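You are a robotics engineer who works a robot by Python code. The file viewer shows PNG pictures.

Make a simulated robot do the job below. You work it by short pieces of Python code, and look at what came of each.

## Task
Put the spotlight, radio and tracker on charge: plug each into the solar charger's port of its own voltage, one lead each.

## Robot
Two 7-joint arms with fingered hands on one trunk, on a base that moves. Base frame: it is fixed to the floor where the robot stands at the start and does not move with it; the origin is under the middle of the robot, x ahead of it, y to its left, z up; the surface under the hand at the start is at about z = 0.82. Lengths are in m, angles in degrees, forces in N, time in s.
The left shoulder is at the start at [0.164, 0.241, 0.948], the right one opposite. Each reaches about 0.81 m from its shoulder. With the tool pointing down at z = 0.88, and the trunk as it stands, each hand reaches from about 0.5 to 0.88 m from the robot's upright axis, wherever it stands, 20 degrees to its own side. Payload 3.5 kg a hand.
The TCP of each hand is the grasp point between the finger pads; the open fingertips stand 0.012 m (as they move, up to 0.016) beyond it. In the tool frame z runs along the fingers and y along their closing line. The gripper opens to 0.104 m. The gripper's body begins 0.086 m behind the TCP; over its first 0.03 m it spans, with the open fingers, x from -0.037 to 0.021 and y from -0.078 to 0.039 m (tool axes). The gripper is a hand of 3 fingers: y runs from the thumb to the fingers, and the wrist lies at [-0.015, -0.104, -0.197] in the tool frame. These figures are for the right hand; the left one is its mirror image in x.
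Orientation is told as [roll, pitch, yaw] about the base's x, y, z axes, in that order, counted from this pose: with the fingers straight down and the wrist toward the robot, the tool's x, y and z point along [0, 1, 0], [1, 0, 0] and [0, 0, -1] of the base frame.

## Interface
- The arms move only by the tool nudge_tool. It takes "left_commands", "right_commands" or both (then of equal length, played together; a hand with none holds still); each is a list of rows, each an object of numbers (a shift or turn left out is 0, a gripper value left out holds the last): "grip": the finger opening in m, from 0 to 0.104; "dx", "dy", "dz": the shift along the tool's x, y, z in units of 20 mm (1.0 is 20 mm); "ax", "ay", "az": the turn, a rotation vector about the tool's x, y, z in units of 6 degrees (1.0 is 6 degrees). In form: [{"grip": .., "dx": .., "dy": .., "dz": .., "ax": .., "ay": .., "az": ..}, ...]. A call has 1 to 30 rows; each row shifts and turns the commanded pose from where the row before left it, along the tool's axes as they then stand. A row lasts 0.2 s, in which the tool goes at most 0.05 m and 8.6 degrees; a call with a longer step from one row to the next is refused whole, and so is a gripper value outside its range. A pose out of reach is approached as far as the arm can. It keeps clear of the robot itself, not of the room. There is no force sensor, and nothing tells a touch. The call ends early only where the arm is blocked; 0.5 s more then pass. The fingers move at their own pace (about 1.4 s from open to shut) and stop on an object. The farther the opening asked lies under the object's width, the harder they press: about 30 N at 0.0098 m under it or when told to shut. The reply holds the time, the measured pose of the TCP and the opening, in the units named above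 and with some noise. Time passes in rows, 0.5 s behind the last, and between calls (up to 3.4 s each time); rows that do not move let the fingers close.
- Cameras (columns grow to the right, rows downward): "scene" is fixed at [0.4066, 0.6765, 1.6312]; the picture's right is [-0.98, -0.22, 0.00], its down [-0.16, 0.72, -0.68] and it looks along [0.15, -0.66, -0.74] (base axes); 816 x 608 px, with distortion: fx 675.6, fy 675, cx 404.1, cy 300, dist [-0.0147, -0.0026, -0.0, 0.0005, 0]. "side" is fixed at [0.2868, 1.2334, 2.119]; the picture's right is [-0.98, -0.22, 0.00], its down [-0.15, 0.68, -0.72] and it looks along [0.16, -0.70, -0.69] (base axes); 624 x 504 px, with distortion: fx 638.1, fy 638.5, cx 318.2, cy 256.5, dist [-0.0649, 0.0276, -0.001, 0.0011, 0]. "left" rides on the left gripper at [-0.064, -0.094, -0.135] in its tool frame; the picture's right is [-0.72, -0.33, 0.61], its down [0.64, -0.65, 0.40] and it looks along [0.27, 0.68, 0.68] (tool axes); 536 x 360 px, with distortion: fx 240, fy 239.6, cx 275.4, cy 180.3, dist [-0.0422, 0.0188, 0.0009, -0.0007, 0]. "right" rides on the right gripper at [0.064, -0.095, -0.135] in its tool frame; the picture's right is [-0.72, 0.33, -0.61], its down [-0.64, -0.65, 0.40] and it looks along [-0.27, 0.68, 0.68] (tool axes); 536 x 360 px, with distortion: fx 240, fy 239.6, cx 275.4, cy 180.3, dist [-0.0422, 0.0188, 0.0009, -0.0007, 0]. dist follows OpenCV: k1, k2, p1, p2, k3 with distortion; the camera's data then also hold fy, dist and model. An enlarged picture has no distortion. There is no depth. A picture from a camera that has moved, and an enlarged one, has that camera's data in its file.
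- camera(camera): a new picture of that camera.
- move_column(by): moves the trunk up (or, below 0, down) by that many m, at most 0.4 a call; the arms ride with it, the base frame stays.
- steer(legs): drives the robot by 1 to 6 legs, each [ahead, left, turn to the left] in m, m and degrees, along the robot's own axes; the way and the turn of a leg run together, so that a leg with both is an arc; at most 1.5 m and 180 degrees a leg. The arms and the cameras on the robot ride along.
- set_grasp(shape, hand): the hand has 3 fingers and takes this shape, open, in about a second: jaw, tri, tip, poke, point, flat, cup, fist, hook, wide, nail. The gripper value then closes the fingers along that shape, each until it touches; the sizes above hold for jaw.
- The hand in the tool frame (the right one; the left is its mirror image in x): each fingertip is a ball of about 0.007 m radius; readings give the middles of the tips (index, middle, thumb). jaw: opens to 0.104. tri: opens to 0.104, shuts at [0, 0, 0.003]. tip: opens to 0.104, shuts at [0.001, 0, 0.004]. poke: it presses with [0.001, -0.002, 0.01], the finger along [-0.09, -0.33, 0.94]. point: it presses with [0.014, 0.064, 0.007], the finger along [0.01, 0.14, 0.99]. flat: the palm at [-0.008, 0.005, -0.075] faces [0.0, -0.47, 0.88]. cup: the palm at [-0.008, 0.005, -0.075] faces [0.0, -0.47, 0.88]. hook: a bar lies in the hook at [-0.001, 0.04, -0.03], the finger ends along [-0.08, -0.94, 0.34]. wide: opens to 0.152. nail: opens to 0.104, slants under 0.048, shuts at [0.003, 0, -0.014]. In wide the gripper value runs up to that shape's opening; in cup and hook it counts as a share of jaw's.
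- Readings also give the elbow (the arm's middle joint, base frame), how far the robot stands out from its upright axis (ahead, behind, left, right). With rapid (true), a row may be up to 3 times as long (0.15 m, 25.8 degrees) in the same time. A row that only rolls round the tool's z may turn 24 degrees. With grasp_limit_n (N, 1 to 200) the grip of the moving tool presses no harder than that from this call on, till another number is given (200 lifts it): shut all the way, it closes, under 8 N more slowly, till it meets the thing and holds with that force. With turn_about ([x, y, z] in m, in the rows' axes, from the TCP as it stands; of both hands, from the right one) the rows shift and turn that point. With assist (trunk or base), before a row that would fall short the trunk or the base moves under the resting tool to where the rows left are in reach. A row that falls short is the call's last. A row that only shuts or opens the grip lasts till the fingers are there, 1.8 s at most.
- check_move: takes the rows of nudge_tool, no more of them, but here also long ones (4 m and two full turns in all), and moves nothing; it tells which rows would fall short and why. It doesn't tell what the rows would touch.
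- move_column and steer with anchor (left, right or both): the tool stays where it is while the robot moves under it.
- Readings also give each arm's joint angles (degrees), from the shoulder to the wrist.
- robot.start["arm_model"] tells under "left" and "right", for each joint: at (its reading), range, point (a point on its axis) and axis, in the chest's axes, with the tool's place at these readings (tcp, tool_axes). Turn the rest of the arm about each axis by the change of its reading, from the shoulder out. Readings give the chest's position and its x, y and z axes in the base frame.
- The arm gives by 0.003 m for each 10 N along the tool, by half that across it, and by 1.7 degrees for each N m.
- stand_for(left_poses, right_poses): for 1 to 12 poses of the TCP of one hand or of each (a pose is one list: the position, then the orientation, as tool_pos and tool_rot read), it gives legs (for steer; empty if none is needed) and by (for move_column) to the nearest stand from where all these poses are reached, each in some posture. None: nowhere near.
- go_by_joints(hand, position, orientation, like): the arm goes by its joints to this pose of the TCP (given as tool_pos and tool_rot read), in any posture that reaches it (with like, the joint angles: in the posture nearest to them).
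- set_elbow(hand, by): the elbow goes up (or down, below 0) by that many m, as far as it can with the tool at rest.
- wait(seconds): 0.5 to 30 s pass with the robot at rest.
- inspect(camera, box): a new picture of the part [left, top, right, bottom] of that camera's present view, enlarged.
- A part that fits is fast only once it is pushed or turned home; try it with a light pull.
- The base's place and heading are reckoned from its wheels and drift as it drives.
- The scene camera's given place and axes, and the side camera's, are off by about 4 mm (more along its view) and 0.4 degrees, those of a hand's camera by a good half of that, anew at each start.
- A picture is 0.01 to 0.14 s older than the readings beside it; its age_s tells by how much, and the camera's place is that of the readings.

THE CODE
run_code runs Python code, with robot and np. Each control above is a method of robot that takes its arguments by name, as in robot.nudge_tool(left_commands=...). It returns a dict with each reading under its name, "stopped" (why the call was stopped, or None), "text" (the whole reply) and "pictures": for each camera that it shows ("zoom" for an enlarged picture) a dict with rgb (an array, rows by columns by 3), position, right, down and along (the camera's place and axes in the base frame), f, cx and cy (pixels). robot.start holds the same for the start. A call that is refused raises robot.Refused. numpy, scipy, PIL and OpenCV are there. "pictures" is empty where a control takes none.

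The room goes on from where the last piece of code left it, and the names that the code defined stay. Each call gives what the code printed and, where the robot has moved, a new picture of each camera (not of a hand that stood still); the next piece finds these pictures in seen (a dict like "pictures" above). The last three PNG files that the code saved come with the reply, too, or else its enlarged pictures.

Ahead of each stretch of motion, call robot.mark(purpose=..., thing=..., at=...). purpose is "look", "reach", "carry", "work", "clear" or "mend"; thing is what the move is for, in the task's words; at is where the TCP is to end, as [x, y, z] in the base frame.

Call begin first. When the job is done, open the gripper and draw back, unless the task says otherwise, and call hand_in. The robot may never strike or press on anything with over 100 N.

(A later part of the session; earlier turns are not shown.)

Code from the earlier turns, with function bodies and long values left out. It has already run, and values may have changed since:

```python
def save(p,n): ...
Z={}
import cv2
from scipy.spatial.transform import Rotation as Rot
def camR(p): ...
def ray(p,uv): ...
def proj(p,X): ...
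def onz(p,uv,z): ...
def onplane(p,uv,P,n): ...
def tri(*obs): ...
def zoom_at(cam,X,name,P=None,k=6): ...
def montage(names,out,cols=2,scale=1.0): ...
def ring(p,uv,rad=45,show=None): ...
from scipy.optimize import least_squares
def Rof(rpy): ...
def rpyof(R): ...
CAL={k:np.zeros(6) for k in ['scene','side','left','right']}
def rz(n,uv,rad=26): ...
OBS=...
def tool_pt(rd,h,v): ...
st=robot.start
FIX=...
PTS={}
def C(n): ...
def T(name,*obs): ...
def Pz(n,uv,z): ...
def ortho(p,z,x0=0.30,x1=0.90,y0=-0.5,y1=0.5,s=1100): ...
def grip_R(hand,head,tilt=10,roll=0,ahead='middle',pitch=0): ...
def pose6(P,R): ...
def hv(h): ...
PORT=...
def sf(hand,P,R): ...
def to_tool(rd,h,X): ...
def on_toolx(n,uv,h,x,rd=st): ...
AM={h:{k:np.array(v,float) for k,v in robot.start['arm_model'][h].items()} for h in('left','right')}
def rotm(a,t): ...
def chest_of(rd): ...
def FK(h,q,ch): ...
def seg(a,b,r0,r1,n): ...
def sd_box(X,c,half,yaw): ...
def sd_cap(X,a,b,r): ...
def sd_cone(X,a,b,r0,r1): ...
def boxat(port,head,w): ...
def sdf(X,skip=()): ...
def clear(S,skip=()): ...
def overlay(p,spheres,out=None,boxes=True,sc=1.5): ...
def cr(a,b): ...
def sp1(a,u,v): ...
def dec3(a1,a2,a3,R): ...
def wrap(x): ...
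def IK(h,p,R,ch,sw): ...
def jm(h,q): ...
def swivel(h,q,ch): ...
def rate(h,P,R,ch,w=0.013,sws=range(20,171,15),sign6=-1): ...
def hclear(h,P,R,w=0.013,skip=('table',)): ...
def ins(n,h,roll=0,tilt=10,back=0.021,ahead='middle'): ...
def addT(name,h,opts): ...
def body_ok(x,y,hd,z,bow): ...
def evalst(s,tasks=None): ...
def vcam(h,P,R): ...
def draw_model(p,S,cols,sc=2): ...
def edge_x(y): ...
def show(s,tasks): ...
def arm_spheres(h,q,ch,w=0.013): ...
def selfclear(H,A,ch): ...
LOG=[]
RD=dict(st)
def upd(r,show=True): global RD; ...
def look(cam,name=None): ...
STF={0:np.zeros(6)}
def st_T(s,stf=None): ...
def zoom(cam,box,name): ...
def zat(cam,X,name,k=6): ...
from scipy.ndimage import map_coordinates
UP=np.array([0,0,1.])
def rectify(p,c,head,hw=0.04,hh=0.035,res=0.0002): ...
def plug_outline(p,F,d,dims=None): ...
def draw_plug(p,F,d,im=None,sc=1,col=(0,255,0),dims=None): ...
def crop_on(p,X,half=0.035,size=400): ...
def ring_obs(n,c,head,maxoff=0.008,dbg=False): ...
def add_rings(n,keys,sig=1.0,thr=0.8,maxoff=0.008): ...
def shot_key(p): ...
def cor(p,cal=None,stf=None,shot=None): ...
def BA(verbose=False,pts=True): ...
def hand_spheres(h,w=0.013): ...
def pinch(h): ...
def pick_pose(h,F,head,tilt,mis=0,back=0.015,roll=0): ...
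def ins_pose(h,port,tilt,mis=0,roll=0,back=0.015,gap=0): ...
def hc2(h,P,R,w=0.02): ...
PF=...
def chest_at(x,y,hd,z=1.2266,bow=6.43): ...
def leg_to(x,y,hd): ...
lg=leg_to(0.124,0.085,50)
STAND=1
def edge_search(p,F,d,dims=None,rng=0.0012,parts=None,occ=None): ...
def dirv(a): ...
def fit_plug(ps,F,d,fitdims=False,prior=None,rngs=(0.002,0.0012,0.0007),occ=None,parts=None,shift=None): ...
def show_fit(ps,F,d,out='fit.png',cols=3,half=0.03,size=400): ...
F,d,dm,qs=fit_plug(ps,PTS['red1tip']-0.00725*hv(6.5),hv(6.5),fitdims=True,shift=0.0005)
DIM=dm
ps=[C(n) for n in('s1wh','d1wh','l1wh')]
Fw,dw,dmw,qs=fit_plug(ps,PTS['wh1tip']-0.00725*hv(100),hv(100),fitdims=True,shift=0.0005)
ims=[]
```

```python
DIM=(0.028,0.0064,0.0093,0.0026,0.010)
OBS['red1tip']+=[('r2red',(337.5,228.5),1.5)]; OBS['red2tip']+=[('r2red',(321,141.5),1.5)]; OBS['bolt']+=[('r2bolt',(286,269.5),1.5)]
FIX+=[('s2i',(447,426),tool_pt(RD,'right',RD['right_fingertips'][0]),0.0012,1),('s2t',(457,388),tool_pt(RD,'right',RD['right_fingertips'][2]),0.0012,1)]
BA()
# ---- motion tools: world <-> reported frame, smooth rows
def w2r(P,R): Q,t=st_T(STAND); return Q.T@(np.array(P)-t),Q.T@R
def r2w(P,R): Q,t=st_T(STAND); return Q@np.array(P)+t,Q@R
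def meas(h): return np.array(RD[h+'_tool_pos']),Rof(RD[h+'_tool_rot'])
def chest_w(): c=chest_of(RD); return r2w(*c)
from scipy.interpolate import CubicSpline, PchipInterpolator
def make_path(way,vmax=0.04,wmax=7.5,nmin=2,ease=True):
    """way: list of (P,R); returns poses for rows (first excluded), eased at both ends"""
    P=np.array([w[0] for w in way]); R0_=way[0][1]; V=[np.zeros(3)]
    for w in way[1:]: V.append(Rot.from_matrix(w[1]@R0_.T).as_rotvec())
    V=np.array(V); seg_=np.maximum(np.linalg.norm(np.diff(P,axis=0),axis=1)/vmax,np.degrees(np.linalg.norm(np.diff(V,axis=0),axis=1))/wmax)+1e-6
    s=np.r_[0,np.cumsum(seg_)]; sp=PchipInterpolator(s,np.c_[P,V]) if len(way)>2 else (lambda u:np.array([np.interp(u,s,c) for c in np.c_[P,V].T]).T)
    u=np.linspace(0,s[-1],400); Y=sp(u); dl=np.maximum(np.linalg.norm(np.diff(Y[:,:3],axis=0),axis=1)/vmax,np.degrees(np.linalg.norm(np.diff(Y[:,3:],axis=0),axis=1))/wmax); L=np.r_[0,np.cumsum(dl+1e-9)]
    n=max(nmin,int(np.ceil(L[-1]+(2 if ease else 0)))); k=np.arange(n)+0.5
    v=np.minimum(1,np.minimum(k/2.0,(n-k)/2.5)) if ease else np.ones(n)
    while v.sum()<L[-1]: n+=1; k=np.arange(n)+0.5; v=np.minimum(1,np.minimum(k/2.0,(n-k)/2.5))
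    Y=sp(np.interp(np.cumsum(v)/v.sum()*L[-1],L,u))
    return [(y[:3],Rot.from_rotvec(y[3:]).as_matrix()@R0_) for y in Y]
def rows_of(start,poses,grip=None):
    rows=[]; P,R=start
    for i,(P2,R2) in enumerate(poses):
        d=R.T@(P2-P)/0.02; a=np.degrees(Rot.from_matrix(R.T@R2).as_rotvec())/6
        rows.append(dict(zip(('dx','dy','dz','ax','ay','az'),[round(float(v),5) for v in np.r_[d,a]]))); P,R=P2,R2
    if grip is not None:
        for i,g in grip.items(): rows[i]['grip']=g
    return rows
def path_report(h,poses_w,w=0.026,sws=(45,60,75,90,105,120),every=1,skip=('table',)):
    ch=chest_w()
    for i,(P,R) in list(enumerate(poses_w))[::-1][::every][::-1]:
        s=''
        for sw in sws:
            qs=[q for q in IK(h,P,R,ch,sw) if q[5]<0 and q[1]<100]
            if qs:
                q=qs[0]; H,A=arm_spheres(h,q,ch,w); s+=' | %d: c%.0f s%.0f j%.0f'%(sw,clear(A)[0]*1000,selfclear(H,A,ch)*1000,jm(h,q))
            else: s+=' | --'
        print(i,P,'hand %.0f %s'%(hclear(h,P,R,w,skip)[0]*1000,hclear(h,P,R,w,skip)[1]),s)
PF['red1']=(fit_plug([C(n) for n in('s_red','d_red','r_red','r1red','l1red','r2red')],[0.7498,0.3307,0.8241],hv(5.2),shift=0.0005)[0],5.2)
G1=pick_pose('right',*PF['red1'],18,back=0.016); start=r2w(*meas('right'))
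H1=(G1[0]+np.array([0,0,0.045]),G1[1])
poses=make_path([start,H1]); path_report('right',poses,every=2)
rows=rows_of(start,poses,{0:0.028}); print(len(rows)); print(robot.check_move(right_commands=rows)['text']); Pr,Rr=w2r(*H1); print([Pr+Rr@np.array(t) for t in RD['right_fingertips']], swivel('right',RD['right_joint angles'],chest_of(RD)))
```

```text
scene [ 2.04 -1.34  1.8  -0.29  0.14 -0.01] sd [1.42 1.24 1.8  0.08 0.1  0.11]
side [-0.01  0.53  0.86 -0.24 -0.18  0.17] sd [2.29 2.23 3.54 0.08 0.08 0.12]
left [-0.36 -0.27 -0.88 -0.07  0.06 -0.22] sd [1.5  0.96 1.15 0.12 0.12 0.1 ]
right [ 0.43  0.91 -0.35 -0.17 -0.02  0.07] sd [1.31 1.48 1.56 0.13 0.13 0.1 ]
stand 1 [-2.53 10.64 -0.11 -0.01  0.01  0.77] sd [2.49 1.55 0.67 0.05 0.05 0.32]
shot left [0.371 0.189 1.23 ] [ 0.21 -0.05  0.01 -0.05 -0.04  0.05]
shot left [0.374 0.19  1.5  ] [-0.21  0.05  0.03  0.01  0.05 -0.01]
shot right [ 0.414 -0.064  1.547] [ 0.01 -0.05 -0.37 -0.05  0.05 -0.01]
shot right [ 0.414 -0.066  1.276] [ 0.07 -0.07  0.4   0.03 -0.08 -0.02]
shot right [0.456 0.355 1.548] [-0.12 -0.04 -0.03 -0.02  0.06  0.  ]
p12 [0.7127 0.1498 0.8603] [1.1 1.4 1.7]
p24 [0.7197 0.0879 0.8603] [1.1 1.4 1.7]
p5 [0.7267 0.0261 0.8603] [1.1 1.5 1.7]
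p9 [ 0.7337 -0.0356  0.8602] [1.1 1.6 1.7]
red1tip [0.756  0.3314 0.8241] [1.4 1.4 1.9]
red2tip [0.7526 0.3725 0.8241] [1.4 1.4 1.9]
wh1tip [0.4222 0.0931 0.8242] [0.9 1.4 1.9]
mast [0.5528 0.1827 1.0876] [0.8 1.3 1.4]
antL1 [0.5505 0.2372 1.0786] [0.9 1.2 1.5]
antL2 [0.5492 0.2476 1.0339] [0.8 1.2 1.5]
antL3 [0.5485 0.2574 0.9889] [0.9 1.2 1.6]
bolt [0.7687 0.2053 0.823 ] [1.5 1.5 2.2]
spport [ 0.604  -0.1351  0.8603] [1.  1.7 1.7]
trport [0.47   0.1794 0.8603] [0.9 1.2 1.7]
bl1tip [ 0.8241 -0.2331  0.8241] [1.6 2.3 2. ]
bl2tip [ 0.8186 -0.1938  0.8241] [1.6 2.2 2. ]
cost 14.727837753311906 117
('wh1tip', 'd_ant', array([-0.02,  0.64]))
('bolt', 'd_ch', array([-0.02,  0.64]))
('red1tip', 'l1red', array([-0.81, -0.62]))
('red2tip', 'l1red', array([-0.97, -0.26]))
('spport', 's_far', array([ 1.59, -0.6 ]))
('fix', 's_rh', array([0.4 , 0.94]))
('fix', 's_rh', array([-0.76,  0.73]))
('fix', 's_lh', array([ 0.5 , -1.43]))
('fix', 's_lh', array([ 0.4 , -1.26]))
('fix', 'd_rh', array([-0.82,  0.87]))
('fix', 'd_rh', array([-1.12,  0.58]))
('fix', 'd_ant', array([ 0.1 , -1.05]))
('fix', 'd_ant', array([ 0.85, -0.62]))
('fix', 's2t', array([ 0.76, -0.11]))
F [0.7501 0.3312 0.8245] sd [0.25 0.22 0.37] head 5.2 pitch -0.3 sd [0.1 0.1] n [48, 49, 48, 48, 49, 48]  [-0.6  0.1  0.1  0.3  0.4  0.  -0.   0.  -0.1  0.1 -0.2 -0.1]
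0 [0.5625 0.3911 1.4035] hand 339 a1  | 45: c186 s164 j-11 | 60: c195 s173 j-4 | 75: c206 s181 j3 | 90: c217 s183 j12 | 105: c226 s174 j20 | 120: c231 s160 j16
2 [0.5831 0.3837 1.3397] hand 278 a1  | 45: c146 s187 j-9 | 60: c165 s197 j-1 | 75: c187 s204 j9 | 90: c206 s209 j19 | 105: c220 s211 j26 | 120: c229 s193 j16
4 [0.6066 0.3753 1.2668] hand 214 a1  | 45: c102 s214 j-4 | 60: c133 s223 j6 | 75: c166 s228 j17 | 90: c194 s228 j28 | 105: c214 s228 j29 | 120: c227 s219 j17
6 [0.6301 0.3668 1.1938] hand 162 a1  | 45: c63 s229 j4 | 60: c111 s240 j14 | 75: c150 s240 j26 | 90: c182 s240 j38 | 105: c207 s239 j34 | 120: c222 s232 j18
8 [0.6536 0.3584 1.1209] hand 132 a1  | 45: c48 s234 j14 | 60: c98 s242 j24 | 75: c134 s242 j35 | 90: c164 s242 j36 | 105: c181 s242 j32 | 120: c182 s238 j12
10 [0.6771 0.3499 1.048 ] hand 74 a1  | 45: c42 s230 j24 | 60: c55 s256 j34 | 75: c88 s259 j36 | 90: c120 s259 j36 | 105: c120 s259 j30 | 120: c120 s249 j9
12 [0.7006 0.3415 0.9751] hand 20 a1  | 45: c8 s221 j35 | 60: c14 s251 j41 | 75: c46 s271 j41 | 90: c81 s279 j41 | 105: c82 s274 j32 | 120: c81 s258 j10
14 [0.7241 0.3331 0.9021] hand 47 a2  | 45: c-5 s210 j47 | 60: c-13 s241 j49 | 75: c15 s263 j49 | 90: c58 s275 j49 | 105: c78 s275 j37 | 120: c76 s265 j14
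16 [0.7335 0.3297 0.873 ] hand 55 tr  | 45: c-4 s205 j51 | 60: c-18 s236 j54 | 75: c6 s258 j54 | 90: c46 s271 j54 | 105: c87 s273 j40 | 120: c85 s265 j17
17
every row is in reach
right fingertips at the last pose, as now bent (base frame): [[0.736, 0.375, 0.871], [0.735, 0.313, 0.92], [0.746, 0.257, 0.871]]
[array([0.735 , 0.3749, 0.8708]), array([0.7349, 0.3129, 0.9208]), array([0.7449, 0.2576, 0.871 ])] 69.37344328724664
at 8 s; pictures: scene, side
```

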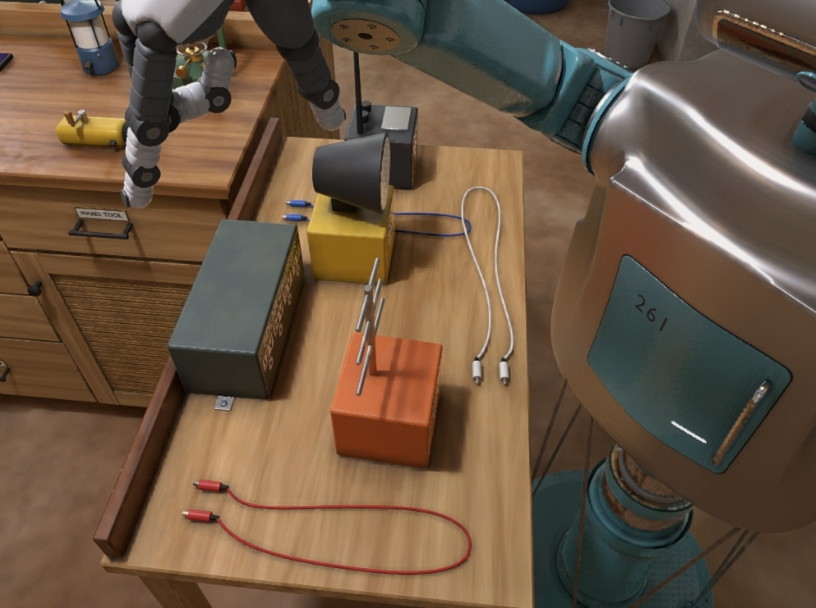

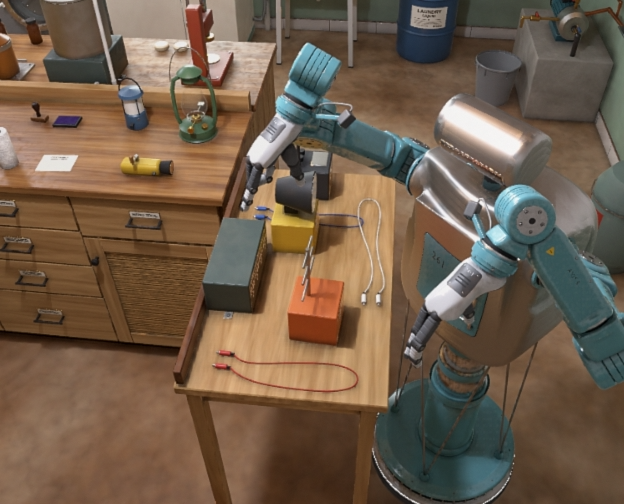

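```python
CMD={}
def go(h,way_w,grip=None,vmax=0.04,wmax=7.5,start=None,hold=0,ease=True,nmin=2,show=True,**kw):
    """way_w: world poses. Rows start from the commanded pose"""
    st_=start or CMD.get(h) or meas(h)
    way=[st_]+[w2r(*w) for w in way_w]; poses=make_path(way,vmax,wmax,nmin,ease); rows=rows_of(st_,poses,grip)+[{'dx':0.0}]*hold
    return play(h,rows,poses[-1],show,**kw)
def play(h,rows,end,show=True,**kw):
    r=upd(robot.nudge_tool(**{h+'_commands':rows},**kw),False); CMD[h]=end
    P,R=meas(h); q=RD[h+'_joint angles']
    print('rows',len(rows),'t',RD['time_s'],'stopped',r['stopped'],'| err mm',np.round((P-end[0])*1000,1),'deg',np.round(np.degrees(Rot.from_matrix(R@end[1].T).as_rotvec()),2),'| w',RD[h+'_gripper_width'],'tips',RD[h+'_fingertips'])
    print('q',q,'swivel %.0f'%swivel(h,q,chest_of(RD)),'chest',RD['chest position'],'base',RD['robot x, y, heading'])
    if r['stopped']: print(r['text']); CMD.pop(h)
    return r
def state(h='right'):
    H,A=arm_spheres(h,RD[h+'_joint angles'],chest_w(),RD[h+'_gripper_width']); print('clear hand',clear(H,('table',)),'arm',clear(A))
robot.mark(purpose='reach',thing='first plug of the red lead',at=[float(v) for v in w2r(*G1)[0]])
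M1=(np.array([0.728,0.338,1.06]),G1[1])
r=go('right',[M1],grip={0:0.028}); state()
```

```text
rows 13 t 10.8 stopped None | err mm [ 0.6 -1.2 -1. ] deg [-0.   -0.09  0.17] | w 0.0273 tips [[-0.0004, 0.0213, 0.0043], [-0.0093, -0.0039, -0.047], [0.0005, -0.022, 0.0031]]
q [84.3, 58.3, -68.9, 98.2, 74.7, -62.0, -12.7] swivel 78 chest [0.1562, 0.1189, 1.2256] base [0.1274, 0.0889, 48.1]
clear hand (0.0935, 'mast', 41) arm (0.096, 'head', 19)
at 11 s; pictures: scene, right, side
```

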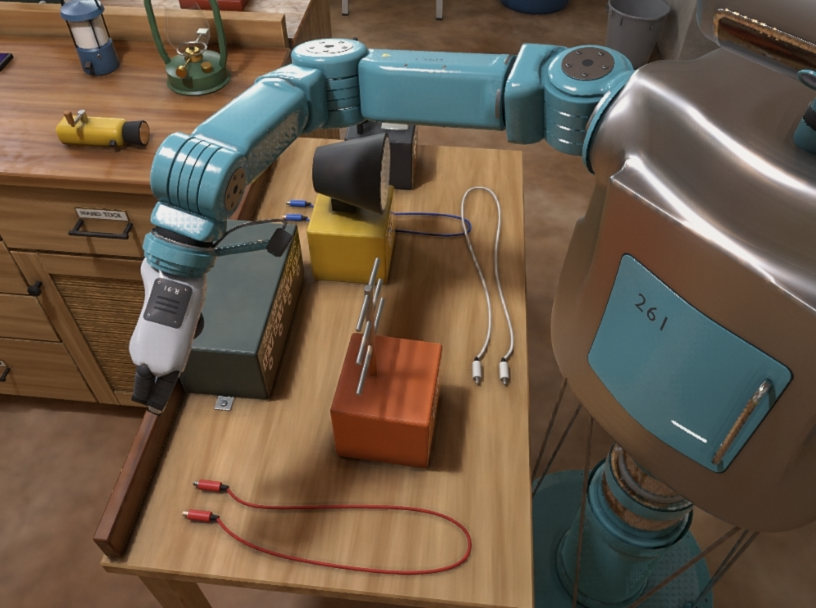

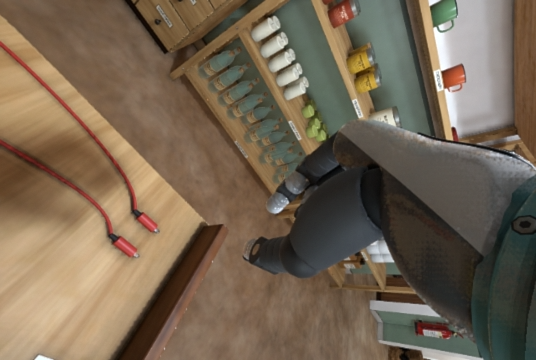

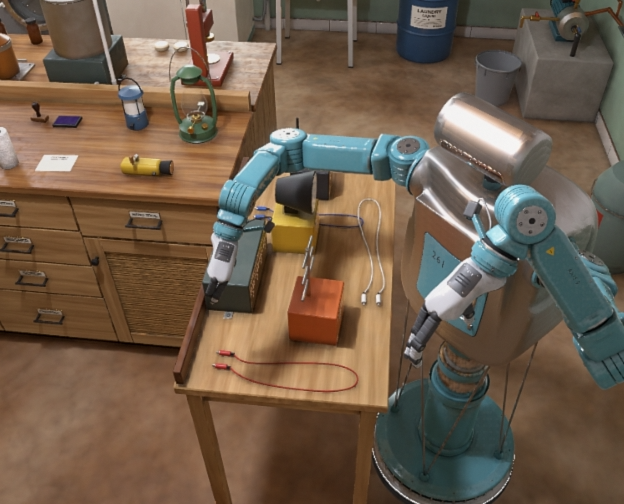

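```python
def simq(h,q,poses,ch,sub=4,Wt=None,qref=None,k=0.0):
    q=np.array(q,float); out=[]; P0,R0_=FK(h,q,ch)[:2]; Wt=np.ones(7) if Wt is None else np.array(Wt,float); rg=AM[h]['range']
    for P,R in poses:
        for s in range(1,sub+1):
            Pt=P0+(P-P0)*s/sub; Rt=Rot.from_rotvec(Rot.from_matrix(R@R0_.T).as_rotvec()*s/sub).as_matrix()@R0_
            for it in range(2):
                p,Rr,PP,A=FK(h,q,ch); J=np.r_[np.cross(A,p-PP).T,A.T]; e=np.r_[Pt-p,Rot.from_matrix(Rt@Rr.T).as_rotvec()]
                w=Wt.copy()
                for tr in range(2):
                    Ji=(w[:,None]*J.T)@np.linalg.inv(J@(w[:,None]*J.T)+1e-6*np.eye(6)); dq=np.degrees(Ji@e)
                    if qref is not None and it==0: dq+=(np.eye(7)-Ji@J)@(k/sub*(np.array(qref)-q))
                    bad=((q+dq<rg[:,0])&(dq<0))|((q+dq>rg[:,1])&(dq>0))
                    if not bad.any(): break
                    w[bad]=1e-6
                q=q+dq
        P0,R0_=P,R; out.append(q.copy())
    return out
prev=LOG[-2]; s0=(np.array(prev['right_tool_pos']),Rof(prev['right_tool_rot'])); ps_=make_path([s0,w2r(*M1)])
TRAIN=[(prev['right_joint angles'],ps_,chest_of(RD),RD['right_joint angles'])]
for k in(0,0.02,0.05,0.1):
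  for ref in(AM['right']['range'].mean(1),AM['right']['at']):
    q=simq('right',prev['right_joint angles'],ps_,chest_of(RD),qref=ref,k=k)[-1]; print(k,np.round(q),round(swivel('right',q,chest_of(RD))))
for c in('scene','side','right'): look(c,c+'3')
zat('right',[0.735,0.35,0.824],'r3red',5)
F1=PF['red1'][0]; ps=[C('r3red')]
def obs_plug(n,name,F,d,sig=0.7):
    """fits the plug in one picture (sideways shift only) and enters its body's middle as a calibration point"""
    p=C(n); F_,d_,_,qs=fit_plug([p],F,d,prior=lambda a,b:np.r_[(a-F)/1e-5,(b-d)/0.01],shift=0.01,rngs=(0.003,0.002,0.001,0.0006))
    uv=tuple(proj(qs[0],F-0.01*d)); OBS[name]=[o for o in OBS.get(name,[]) if o[0]!=n]+[(n,uv,sig)]; PTS.setdefault(name,F-0.01*d); return draw_plug(crop_on(qs[0],F-0.011*d,0.03,300),F_,d_)
F2,d2,_,_=fit_plug([C(n) for n in('s_red','d_red','r1red','l1red','r2red')],PTS['red2tip']-0.0065*hv(5),hv(5),shift=0.0005)
ims=[]
for n in('s_red','d_red','r_red','r1red','l_red6','l1red','r2red','r3red'):
    ims.append(obs_plug(n,'red1c',F1,hv(5.2)))
    if n!='r_red': ims.append(obs_plug(n,'red2c',F2,d2))
montage(ims,'m.png',cols=5)
```

```text
0 [ 78.  56. -58.  98.  72. -67. -14.] 72
0 [ 78.  56. -58.  98.  72. -67. -14.] 72
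0.02 [ 72.  54. -50.  98.  69. -71. -16.] 66
0.02 [ 82.  57. -65.  98.  74. -64. -13.] 76
0.05 [ 68.  51. -44.  98.  66. -75. -17.] 61
0.05 [ 88.  59. -73.  98.  76. -61. -12.] 80
0.1 [ 64.  48. -37.  98.  63. -79. -19.] 56
0.1 [ 94.  59. -82.  97.  79. -57. -11.] 85
F [0.7467 0.372  0.8242] sd [0.31 0.25 0.5 ] head 5.2 pitch -0.2 sd [0.1 0.2] n [49, 49, 49, 49, 48]  [-0.8  0.2  0.   0.4  0.4  0.   0.   0.  -0.1  0. ]
F [0.7501 0.3312 0.8245] sd [0.01 0.01 0.01] head 5.3 pitch -0.2 sd [0.3 0.5] n [48]  [-0.6  0.1]
F [0.7467 0.372  0.8242] sd [0.01 0.01 0.01] head 5.4 pitch -0.3 sd [0.2 0.5] n [49]  [-0.8  0.2]
F [0.7501 0.3312 0.8245] sd [0.01 0.01 0.01] head 5.2 pitch -0.1 sd [0.3 0.4] n [49]  [0.2 0.3]
F [0.7467 0.372  0.8242] sd [0.01 0.01 0.01] head 5.2 pitch -0.3 sd [0.3 0.4] n [49]  [0.  0.4]
F [0.7501 0.3312 0.8245] sd [0.01 0.01 0.01] head 5.2 pitch -0.2 sd [0.2 0.3] n [48]  [0.4 0. ]
F [0.7501 0.3312 0.8245] sd [0.01 0.01 0.01] head 5.1 pitch -0.3 sd [0.2 0.4] n [48]  [0. 0.]
F [0.7467 0.372  0.8242] sd [0.01 0.01 0.01] head 5.4 pitch -0.2 sd [0.2 0.4] n [49]  [0.4 0.1]
F [0.7501 0.3312 0.8245] sd [0.01 0.01 0.01] head 5.3 pitch -0.6 sd [0.2 0.4] n [49]  [-0.1 -0.1]
F [0.7467 0.372  0.8242] sd [0.01 0.01 0.01] head 5.5 pitch -0.8 sd [0.2 0.4] n [49]  [ 0.  -0.2]
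F [0.7501 0.3312 0.8245] sd [0.01 0.01 0.01] head 5.3 pitch -0.6 sd [0.2 0.5] n [49]  [-0.   0.1]
F [0.7467 0.372  0.8242] sd [0.01 0.01 0.01] head 5.5 pitch -1.0 sd [0.2 0.5] n [49]  [ 0.1 -0. ]
F [0.7501 0.3312 0.8245] sd [0.01 0.01 0.01] head 4.7 pitch 0.1 sd [0.2 0.5] n [48]  [-0.3 -0.2]
F [0.7467 0.372  0.8242] sd [0.01 0.01 0.01] head 4.8 pitch 0.1 sd [0.2 0.5] n [49]  [-0.2 -0.1]
F [0.7501 0.3312 0.8245] sd [0.01 0.01 0.01] head 4.8 pitch 0.0 sd [0.2 0.5] n [48]  [-1.   1.4]
F [0.7467 0.372  0.8242] sd [0.01 0.01 0.01] head 4.8 pitch -0.2 sd [0.2 0.5] n [49]  [-1.1  1.4]
at 11 s; pictures: m.png
```

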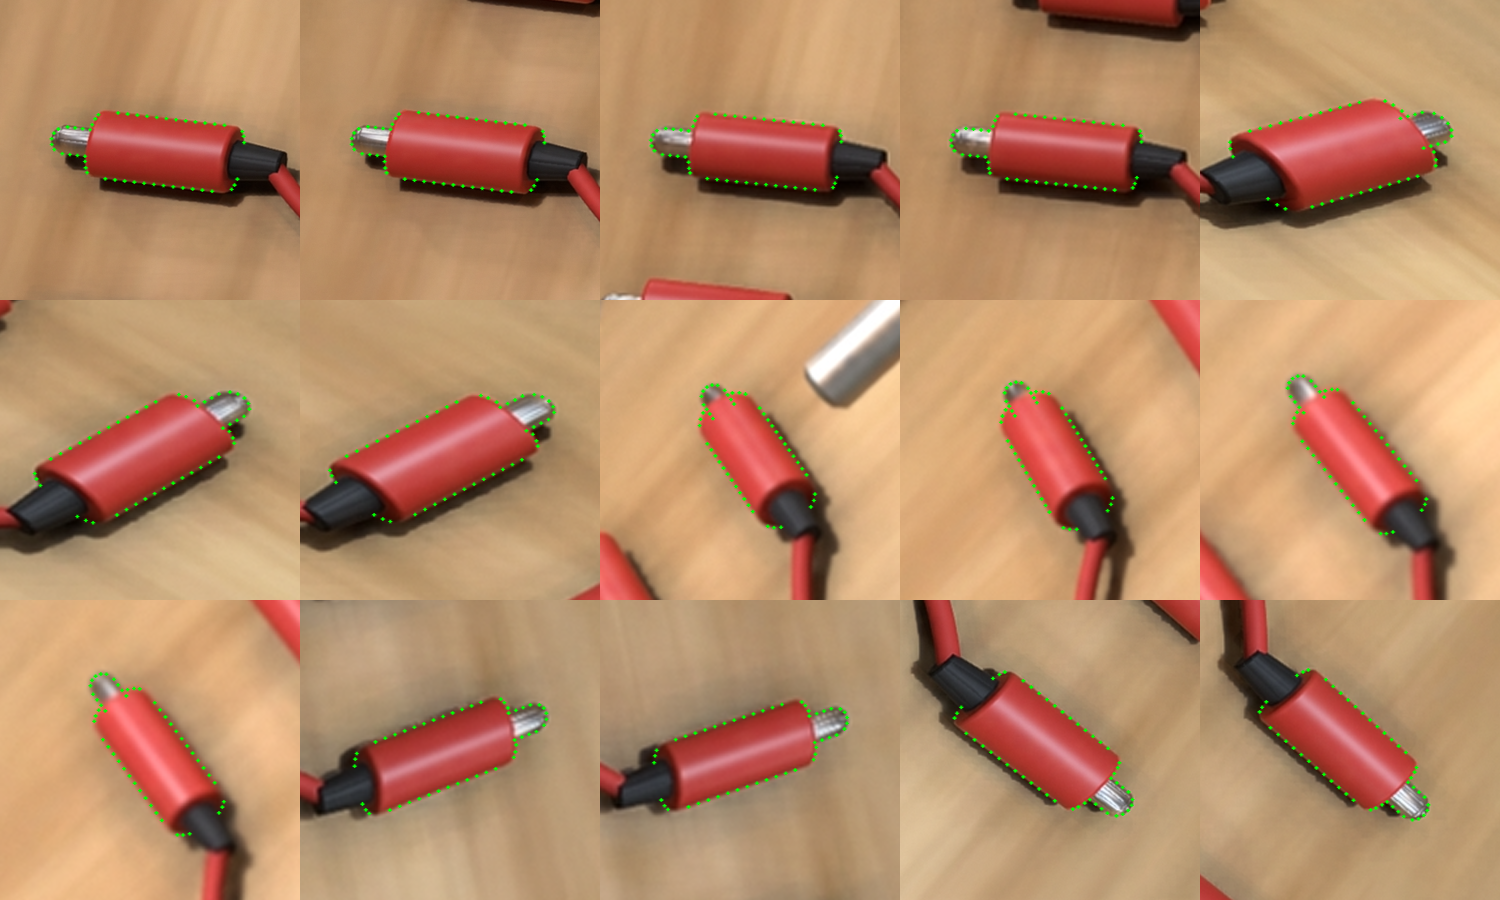

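```python
for k in('red1tip','red2tip'): OBS.pop(k); 
OBS['spport']=[o for o in OBS['spport'] if o[0]!='s_far']
EXTRA=[lambda P:np.array([P[k][2]-P['p12'][2] for k in('p24','p5','p9','spport','trport')])/0.0003, lambda P:np.array([P[k][2]-P['red1c'][2] for k in('red2c','wh1tip','bl1tip','bl2tip')])/0.0004]
BA()
def sync():
    for k,pk in[('12','p12'),('5','p5'),('9','p9'),('spot','spport'),('tr','trport')]: PORT[k]=(PTS[pk],PORT[k][1])
sync()
def sim_report(h,way_w,q0=None,w=0.026,ks=(0,0.04),every=2,start=None,skip=('table',)):
    ch=chest_w(); q0=RD[h+'_joint angles'] if q0 is None else q0
    poses=make_path([start or FK(h,q0,ch)[:2]]+way_w); Qs=[simq(h,q0,poses,ch,qref=AM[h]['at'],k=k) for k in ks]
    for i in list(range(len(poses)))[::-1][::every][::-1]:
        c=hclear(h,*poses[i],w,skip); s=''
        for Q in Qs:
            H,A=arm_spheres(h,Q[i],ch,w); ca=clear(A); s+=' | sw%.0f c%.0f%s s%.0f j%.0f(%d)'%(swivel(h,Q[i],ch),ca[0]*1000,ca[1],selfclear(H,A,ch)*1000,jm(h,Q[i]),1+np.minimum(Q[i]-AM[h]['range'][:,0],AM[h]['range'][:,1]-Q[i]).argmin())
        print(i,poses[i][0],'hand %.0f %s%d'%(c[0]*1000,c[1],c[2]),s)
    return Qs[-1][-1]
PF['red1']=(PTS['red1c']+0.01*hv(5.2),5.2); PF['red2']=(PTS['red2c']+0.01*hv(5.2),5.2)
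G1=pick_pose('right',*PF['red1'],18,back=0.016)
ch=chest_w(); p,R=FK('right',RD['right_joint angles'],ch)[:2]
for sw in(78,100):
    print('--- swivel',sw); q=[q for q in IK('right',p,R,ch,sw) if q[5]<0 and q[1]<100][0]; print(FK('right',q,ch)[2][3])
    q=sim_report('right',[G1],q,every=3)
    I0=ins_pose('right','12',18,0,10,0.016,0.016)
    q=sim_report('right',[(G1[0]+[0,0,0.04],G1[1]),(np.array([0.683,0.24,0.868]),G1[1]),I0],q,every=3)
```

```text
scene [ 2.06 -1.99  1.06 -0.35  0.15  0.03] sd [1.34 1.19 1.58 0.08 0.09 0.1 ]
side [ 0.14  0.82  1.33 -0.23 -0.18  0.08] sd [2.24 2.17 3.17 0.08 0.08 0.11]
left [-0.78 -0.15 -0.87 -0.09  0.06 -0.22] sd [1.34 0.92 1.01 0.11 0.12 0.1 ]
right [-0.11  0.85 -0.45 -0.14 -0.04  0.08] sd [1.1  1.27 1.37 0.11 0.12 0.1 ]
stand 1 [-1.32  9.79 -0.12 -0.01  0.01  0.89] sd [2.04 1.31 0.65 0.05 0.05 0.25]
shot left [0.371 0.189 1.23 ] [ 0.17 -0.04  0.08 -0.04 -0.05  0.03]
shot left [0.374 0.19  1.5  ] [-0.16  0.06 -0.03 -0.    0.07  0.01]
shot right [ 0.414 -0.064  1.547] [ 0.04 -0.09 -0.4  -0.07  0.05 -0.01]
shot right [ 0.414 -0.066  1.276] [ 0.1  -0.05  0.43  0.03 -0.1  -0.04]
shot right [0.456 0.355 1.548] [-0.17  0.03 -0.03  0.    0.07  0.01]
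shot right [0.64  0.222 1.166] [ 0.05 -0.09  0.   -0.02 -0.01  0.01]
p12 [0.7125 0.1502 0.8607] [0.9 0.9 1.2]
p24 [0.7195 0.0884 0.8607] [0.9 0.9 1.2]
p5 [0.7264 0.0267 0.8606] [0.9 1.  1.2]
p9 [ 0.7334 -0.035   0.8606] [0.9 1.  1.2]
wh1tip [0.422  0.0938 0.8251] [0.8 1.  1.4]
mast [0.5526 0.1831 1.088 ] [0.7 1.1 1.2]
antL1 [0.5503 0.2376 1.079 ] [0.8 1.  1.2]
antL2 [0.5491 0.248  1.0343] [0.8 1.  1.2]
antL3 [0.5483 0.2578 0.9893] [0.8 1.  1.3]
bolt [0.7684 0.2058 0.8235] [1.3 1.1 1.8]
spport [ 0.6038 -0.1344  0.8607] [0.9 1.  1.3]
trport [0.47   0.1799 0.8607] [0.8 0.9 1.3]
bl1tip [ 0.8234 -0.2319  0.825 ] [1.4 1.6 1.4]
bl2tip [ 0.8179 -0.1926  0.825 ] [1.4 1.5 1.4]
red1c [0.7396 0.3306 0.8251] [1.1 1.  1.4]
red2c [0.736  0.3714 0.8251] [1.1 1.1 1.4]
cost 13.935839424139095 117
('wh1tip', 'd_ant', array([-0.06,  0.86]))
('bolt', 'd_ch', array([-0.23,  0.57]))
('bl1tip', 'r1blue', array([-0.53, -0.46]))
('bl1tip', 's_blue', array([ 0.12, -0.51]))
('bolt', 's_ch', array([0.62, 0.06]))
('wh1tip', 's_white', array([-0.16, -0.57]))
('fix', 's_rh', array([-0.01,  0.79]))
('fix', 's_rh', array([-1.11,  0.65]))
('fix', 's_lh', array([ 0.34, -1.56]))
('fix', 's_lh', array([ 0.37, -1.29]))
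('fix', 'd_rh', array([-0.43,  1.04]))
('fix', 'd_rh', array([-0.73,  0.58]))
('fix', 'd_ant', array([ 0.03, -0.91]))
('fix', 'd_ant', array([ 0.75, -0.65]))
--- swivel 78
[ 0.6488 -0.0438  1.1953]
1 [0.7279 0.3356 1.0173] hand 70 mast41  | sw80 c82head s279 j46(4) | sw81 c85head s279 j46(4)
4 [0.7311 0.3321 0.8993] hand 57 a241  | sw86 c45head s272 j52(4) | sw89 c53head s273 j52(4)
7 [0.733  0.33   0.8286] hand 25 tr41  | sw88 c28head s260 j60(4) | sw93 c41head s263 j60(4)
2 [0.7151 0.3063 0.8685] hand 36 mast41  | sw93 c40head s279 j47(4) | sw94 c45head s280 j47(4)
5 [0.6814 0.2098 0.8672] hand 2 a341  | sw101 c32a1 s238 j29(4) | sw102 c32a1 s238 j29(4)
8 [0.68   0.1472 0.8641] hand 20 ch14  | sw105 c42a1 s236 j25(4) | sw106 c42a1 s236 j25(4)
--- swivel 100
[ 0.6459 -0.0476  1.2715]
1 [0.7279 0.3356 1.0172] hand 70 mast41  | sw102 c126mast s276 j35(3) | sw102 c126mast s277 j36(3)
4 [0.7311 0.3321 0.8993] hand 57 a241  | sw109 c87a1 s273 j31(3) | sw108 c87a1 s273 j33(3)
7 [0.733  0.33   0.8286] hand 25 tr41  | sw113 c52ch s264 j31(3) | sw111 c53ch s265 j33(3)
2 [0.7151 0.3063 0.8685] hand 36 mast41  | sw108 c64mast s280 j34(3) | sw108 c64mast s280 j35(3)
5 [0.6814 0.2098 0.8672] hand 2 a341  | sw108 c33a1 s238 j29(4) | sw108 c33a1 s238 j29(4)
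8 [0.68   0.1472 0.8641] hand 20 ch14  | sw108 c42a1 s236 j25(4) | sw108 c42a1 s236 j25(4)
at 11 s; pictures: none, as the robot has not moved
```

```python
r=go('right',[(G1[0]+[0,0,0.022],G1[1])],hold=1); state()
TRAIN.append((LOG[-2]['right_joint angles'],make_path([w2r(*M1),CMD['right']]),chest_of(RD),RD['right_joint angles']))
for c in('scene','side','right'): look(c,c+'4')
zat('right',PTS['red1c'],'r4a',3.5); zat('scene',PTS['red1c']+[0,0,0.015],'s4'); zat('side',PTS['red1c']+[0,0,0.015],'d4')
def draw_tips(p,im=None,h='right',pose=None):
    im=p['rgb'].copy() if im is None else im; P,R=pose or r2w(*CMD[h])
    for t in RD[h+'_fingertips'][::2]:
        X=P+R@np.array(t); uv=proj(p,X); cv2.circle(im,(int(uv[0]),int(uv[1])),int(0.007*p['f']/((X-p['position'])@p['along'])),(0,255,255),1)
    return im
montage([draw_tips(C(n),draw_plug(C(n),PF['red1'][0],hv(5.2))) for n in('r4a','s4','d4')],'m.png')
```

```text
rows 9 t 12.9 stopped None | err mm [ 0.3 -0.   1.5] deg [-0.11  0.    0.19] | w 0.0272 tips [[-0.0004, 0.0213, 0.0043], [-0.0093, -0.0039, -0.047], [0.0005, -0.022, 0.0031]]
q [65.1, 54.2, -78.7, 87.3, 61.3, -35.1, -12.0] swivel 89 chest [0.1574, 0.1197, 1.2251] base [0.1274, 0.0889, 48.1]
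clear hand (0.0374, 'tr', 41) arm (0.0357, 'head', 19)
at 13 s; pictures: scene, right, side, m.png
```

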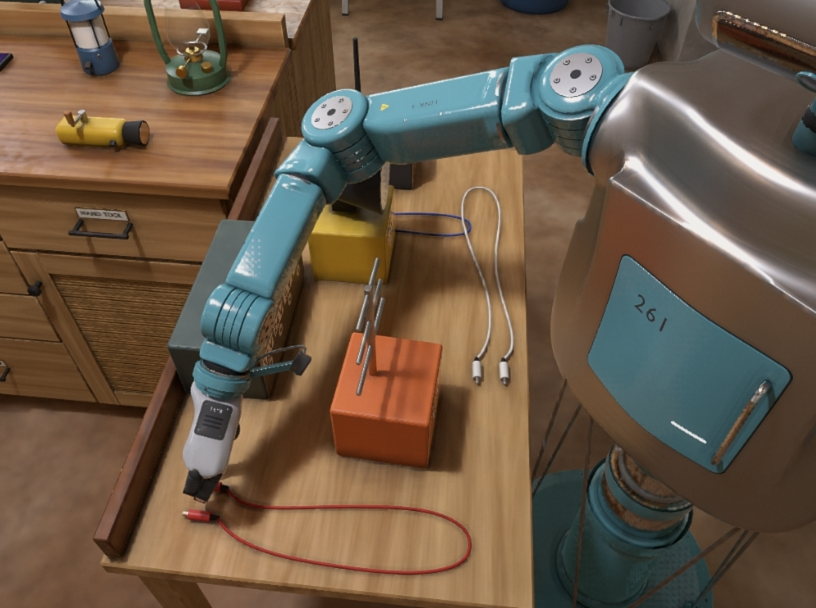

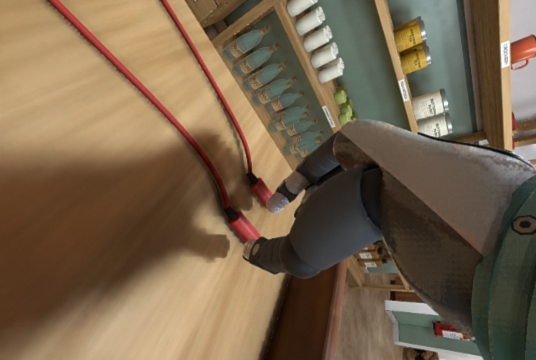

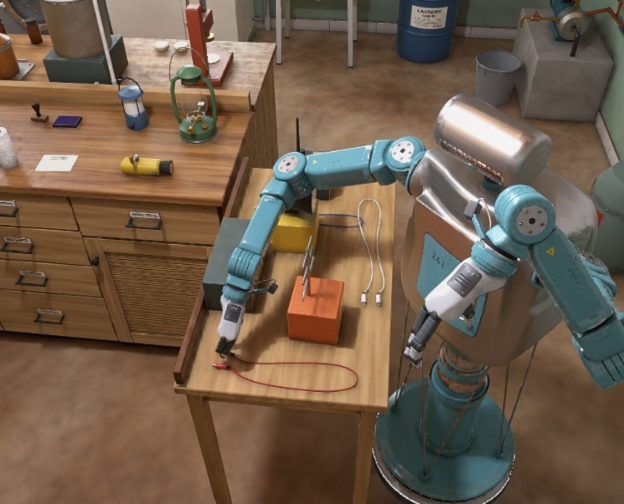

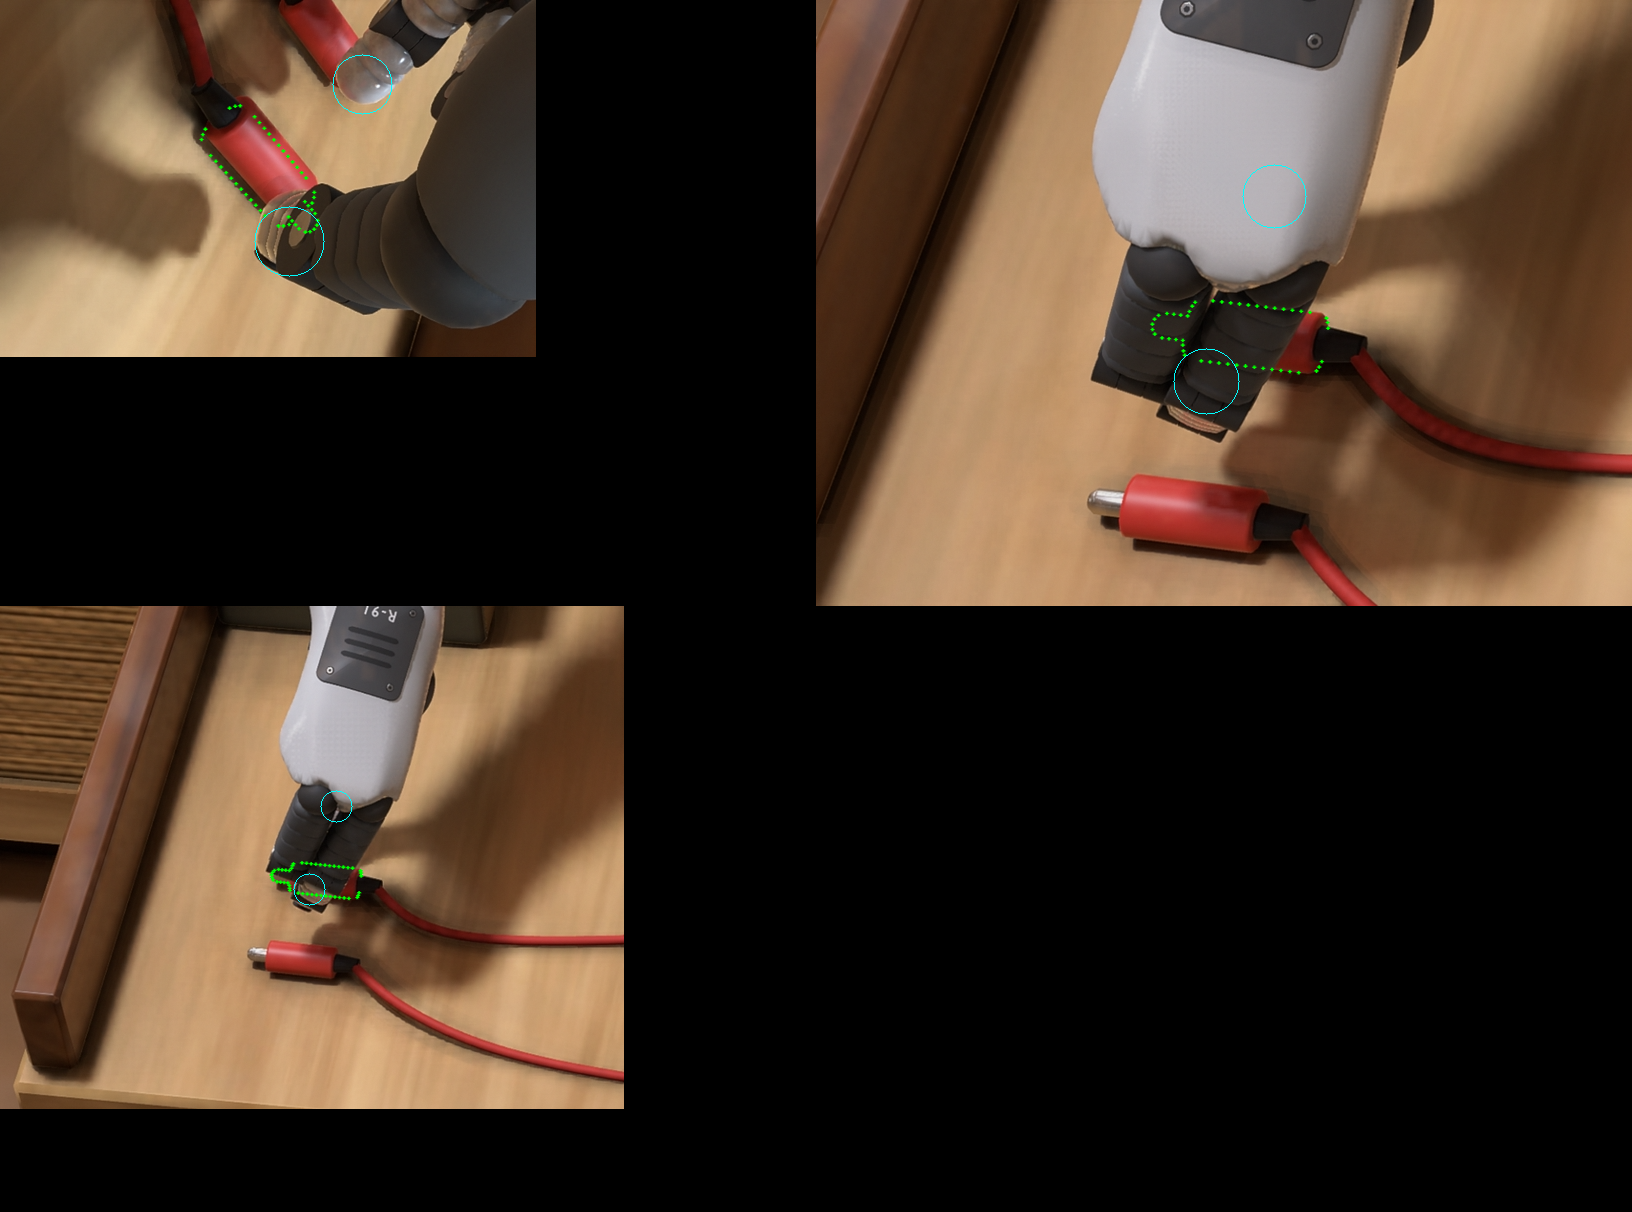

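```python
SAMP=[]
for nm,rd in[('0',st),('1',LOG[0]),('2',LOG[2]),('3',LOG[3]),('4',LOG[4])]:
    for h in('left','right'):
        if h=='left' and nm in'34': continue
        p=Z[h+nm]; Rt=Rof(rd[h+'_tool_rot']); t=Rt.T@(p['position']-np.array(rd[h+'_tool_pos'])); Rm=Rt.T@camR(p)
        if h=='left': M=np.diag([-1,1,1.]); t=M@t; Rm=M@Rm@np.diag([-1,1,1.]); 
        SAMP.append((h,t,Rm)); print(h,nm,t,Rm[:,2],Rm[:,0])
```

```text
left 0 [ 0.0644 -0.0954 -0.135 ] [-0.2709  0.6825  0.6789] [-0.7197  0.3247 -0.6136]
right 0 [ 0.0629 -0.0962 -0.1348] [-0.2661  0.6849  0.6783] [-0.7187  0.328  -0.6131]
left 1 [ 0.0638 -0.0948 -0.1343] [-0.2673  0.6851  0.6776] [-0.7193  0.3261 -0.6135]
right 1 [ 0.0663 -0.0959 -0.1342] [-0.2687  0.685   0.6772] [-0.7195  0.3247 -0.6139]
left 2 [ 0.0627 -0.0925 -0.1362] [-0.2665  0.6849  0.6782] [-0.7183  0.3281 -0.6136]
right 2 [ 0.0647 -0.0938 -0.1354] [-0.2701  0.6836  0.6781] [-0.7189  0.3253 -0.6143]
right 3 [ 0.0655 -0.0944 -0.1337] [-0.2709  0.685   0.6763] [-0.7178  0.3245 -0.6161]
right 4 [ 0.0657 -0.0938 -0.1338] [-0.2705  0.6855  0.676 ] [-0.7182  0.324  -0.6158]
at 13 s; pictures: none, as the robot has not moved
```

```python
u,s_,vt=np.linalg.svd(np.mean([s[2] for s in SAMP],0)); Rm=u@vt; tm=np.array([0.0642,-0.0948,-0.1349]); M=np.diag([-1,1,1.])
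MNT={'right':(tm,Rm),'left':(M@tm,M@Rm@M)}
def pic_tool(p):
    R=camR(p)@MNT[p['cam']][1].T; return np.array(p['position'])-R@MNT[p['cam']][0],R
def dpose(a,b): return np.round(np.r_[(a[0]-b[0])*1000,np.degrees(Rot.from_matrix(a[1]@b[1].T).as_rotvec())],2)
c3=make_path([s0,w2r(*M1)])[-1]
print('shot3 pic-cmd',dpose(pic_tool(Z['right3']),TRAIN[0][1][-1]),'read-cmd',dpose((np.array(LOG[3]['right_tool_pos']),Rof(LOG[3]['right_tool_rot'])),TRAIN[0][1][-1]))
print('shot4 pic-cmd',dpose(pic_tool(Z['right4']),CMD['right']),'read-cmd',dpose(meas('right'),CMD['right']))
print('shot2 pic-read',dpose(pic_tool(Z['right2']),s0))
def tcam(p):
    """a hand camera's picture, in its own tool frame"""
    c=CAL[p['cam']]; t,R=MNT[p['cam']]; q=dict(p); q['position']=t+R@c[:3]; q['right'],q['down'],q['along']=(R@Rot.from_rotvec(c[3:]).as_matrix()).T; return q
zoom('right',[225,180,315,270],'r4tips')
ims=[]
for n,tips in[('r4tips',RD['right_fingertips']),('r_tip',LOG[1]['right_fingertips'])]:
    q=tcam(Z[n])
    for t in tips[::2]:
        c=crop_on(q,t,0.02,400); im=c['rgb'].copy()
        o=c['position']; v=np.array(t)-o; D=np.linalg.norm(v); v/=D; a=cr(v,UP); a/=np.linalg.norm(a); b=cr(v,a)
        for an in np.linspace(0,6.28,40): uv=proj(c,np.array(t)+0.007*(a*np.cos(an)+b*np.sin(an))); cv2.circle(im,(int(uv[0]),int(uv[1])),1,(0,255,255),-1)
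        ims.append(im)
montage(ims,'m.png',cols=4)
```

```text
shot3 pic-cmd [ 0.   -0.8  -2.26  0.07 -0.2   0.14] read-cmd [ 0.64 -1.25 -1.01 -0.   -0.09  0.17]
shot4 pic-cmd [-0.68  1.07  0.31  0.   -0.07  0.17] read-cmd [ 0.34 -0.    1.51 -0.11  0.    0.19]
shot2 pic-read [ 0.29  0.8   0.47 -0.06  0.01 -0.07]
at 13 s; pictures: m.png
```

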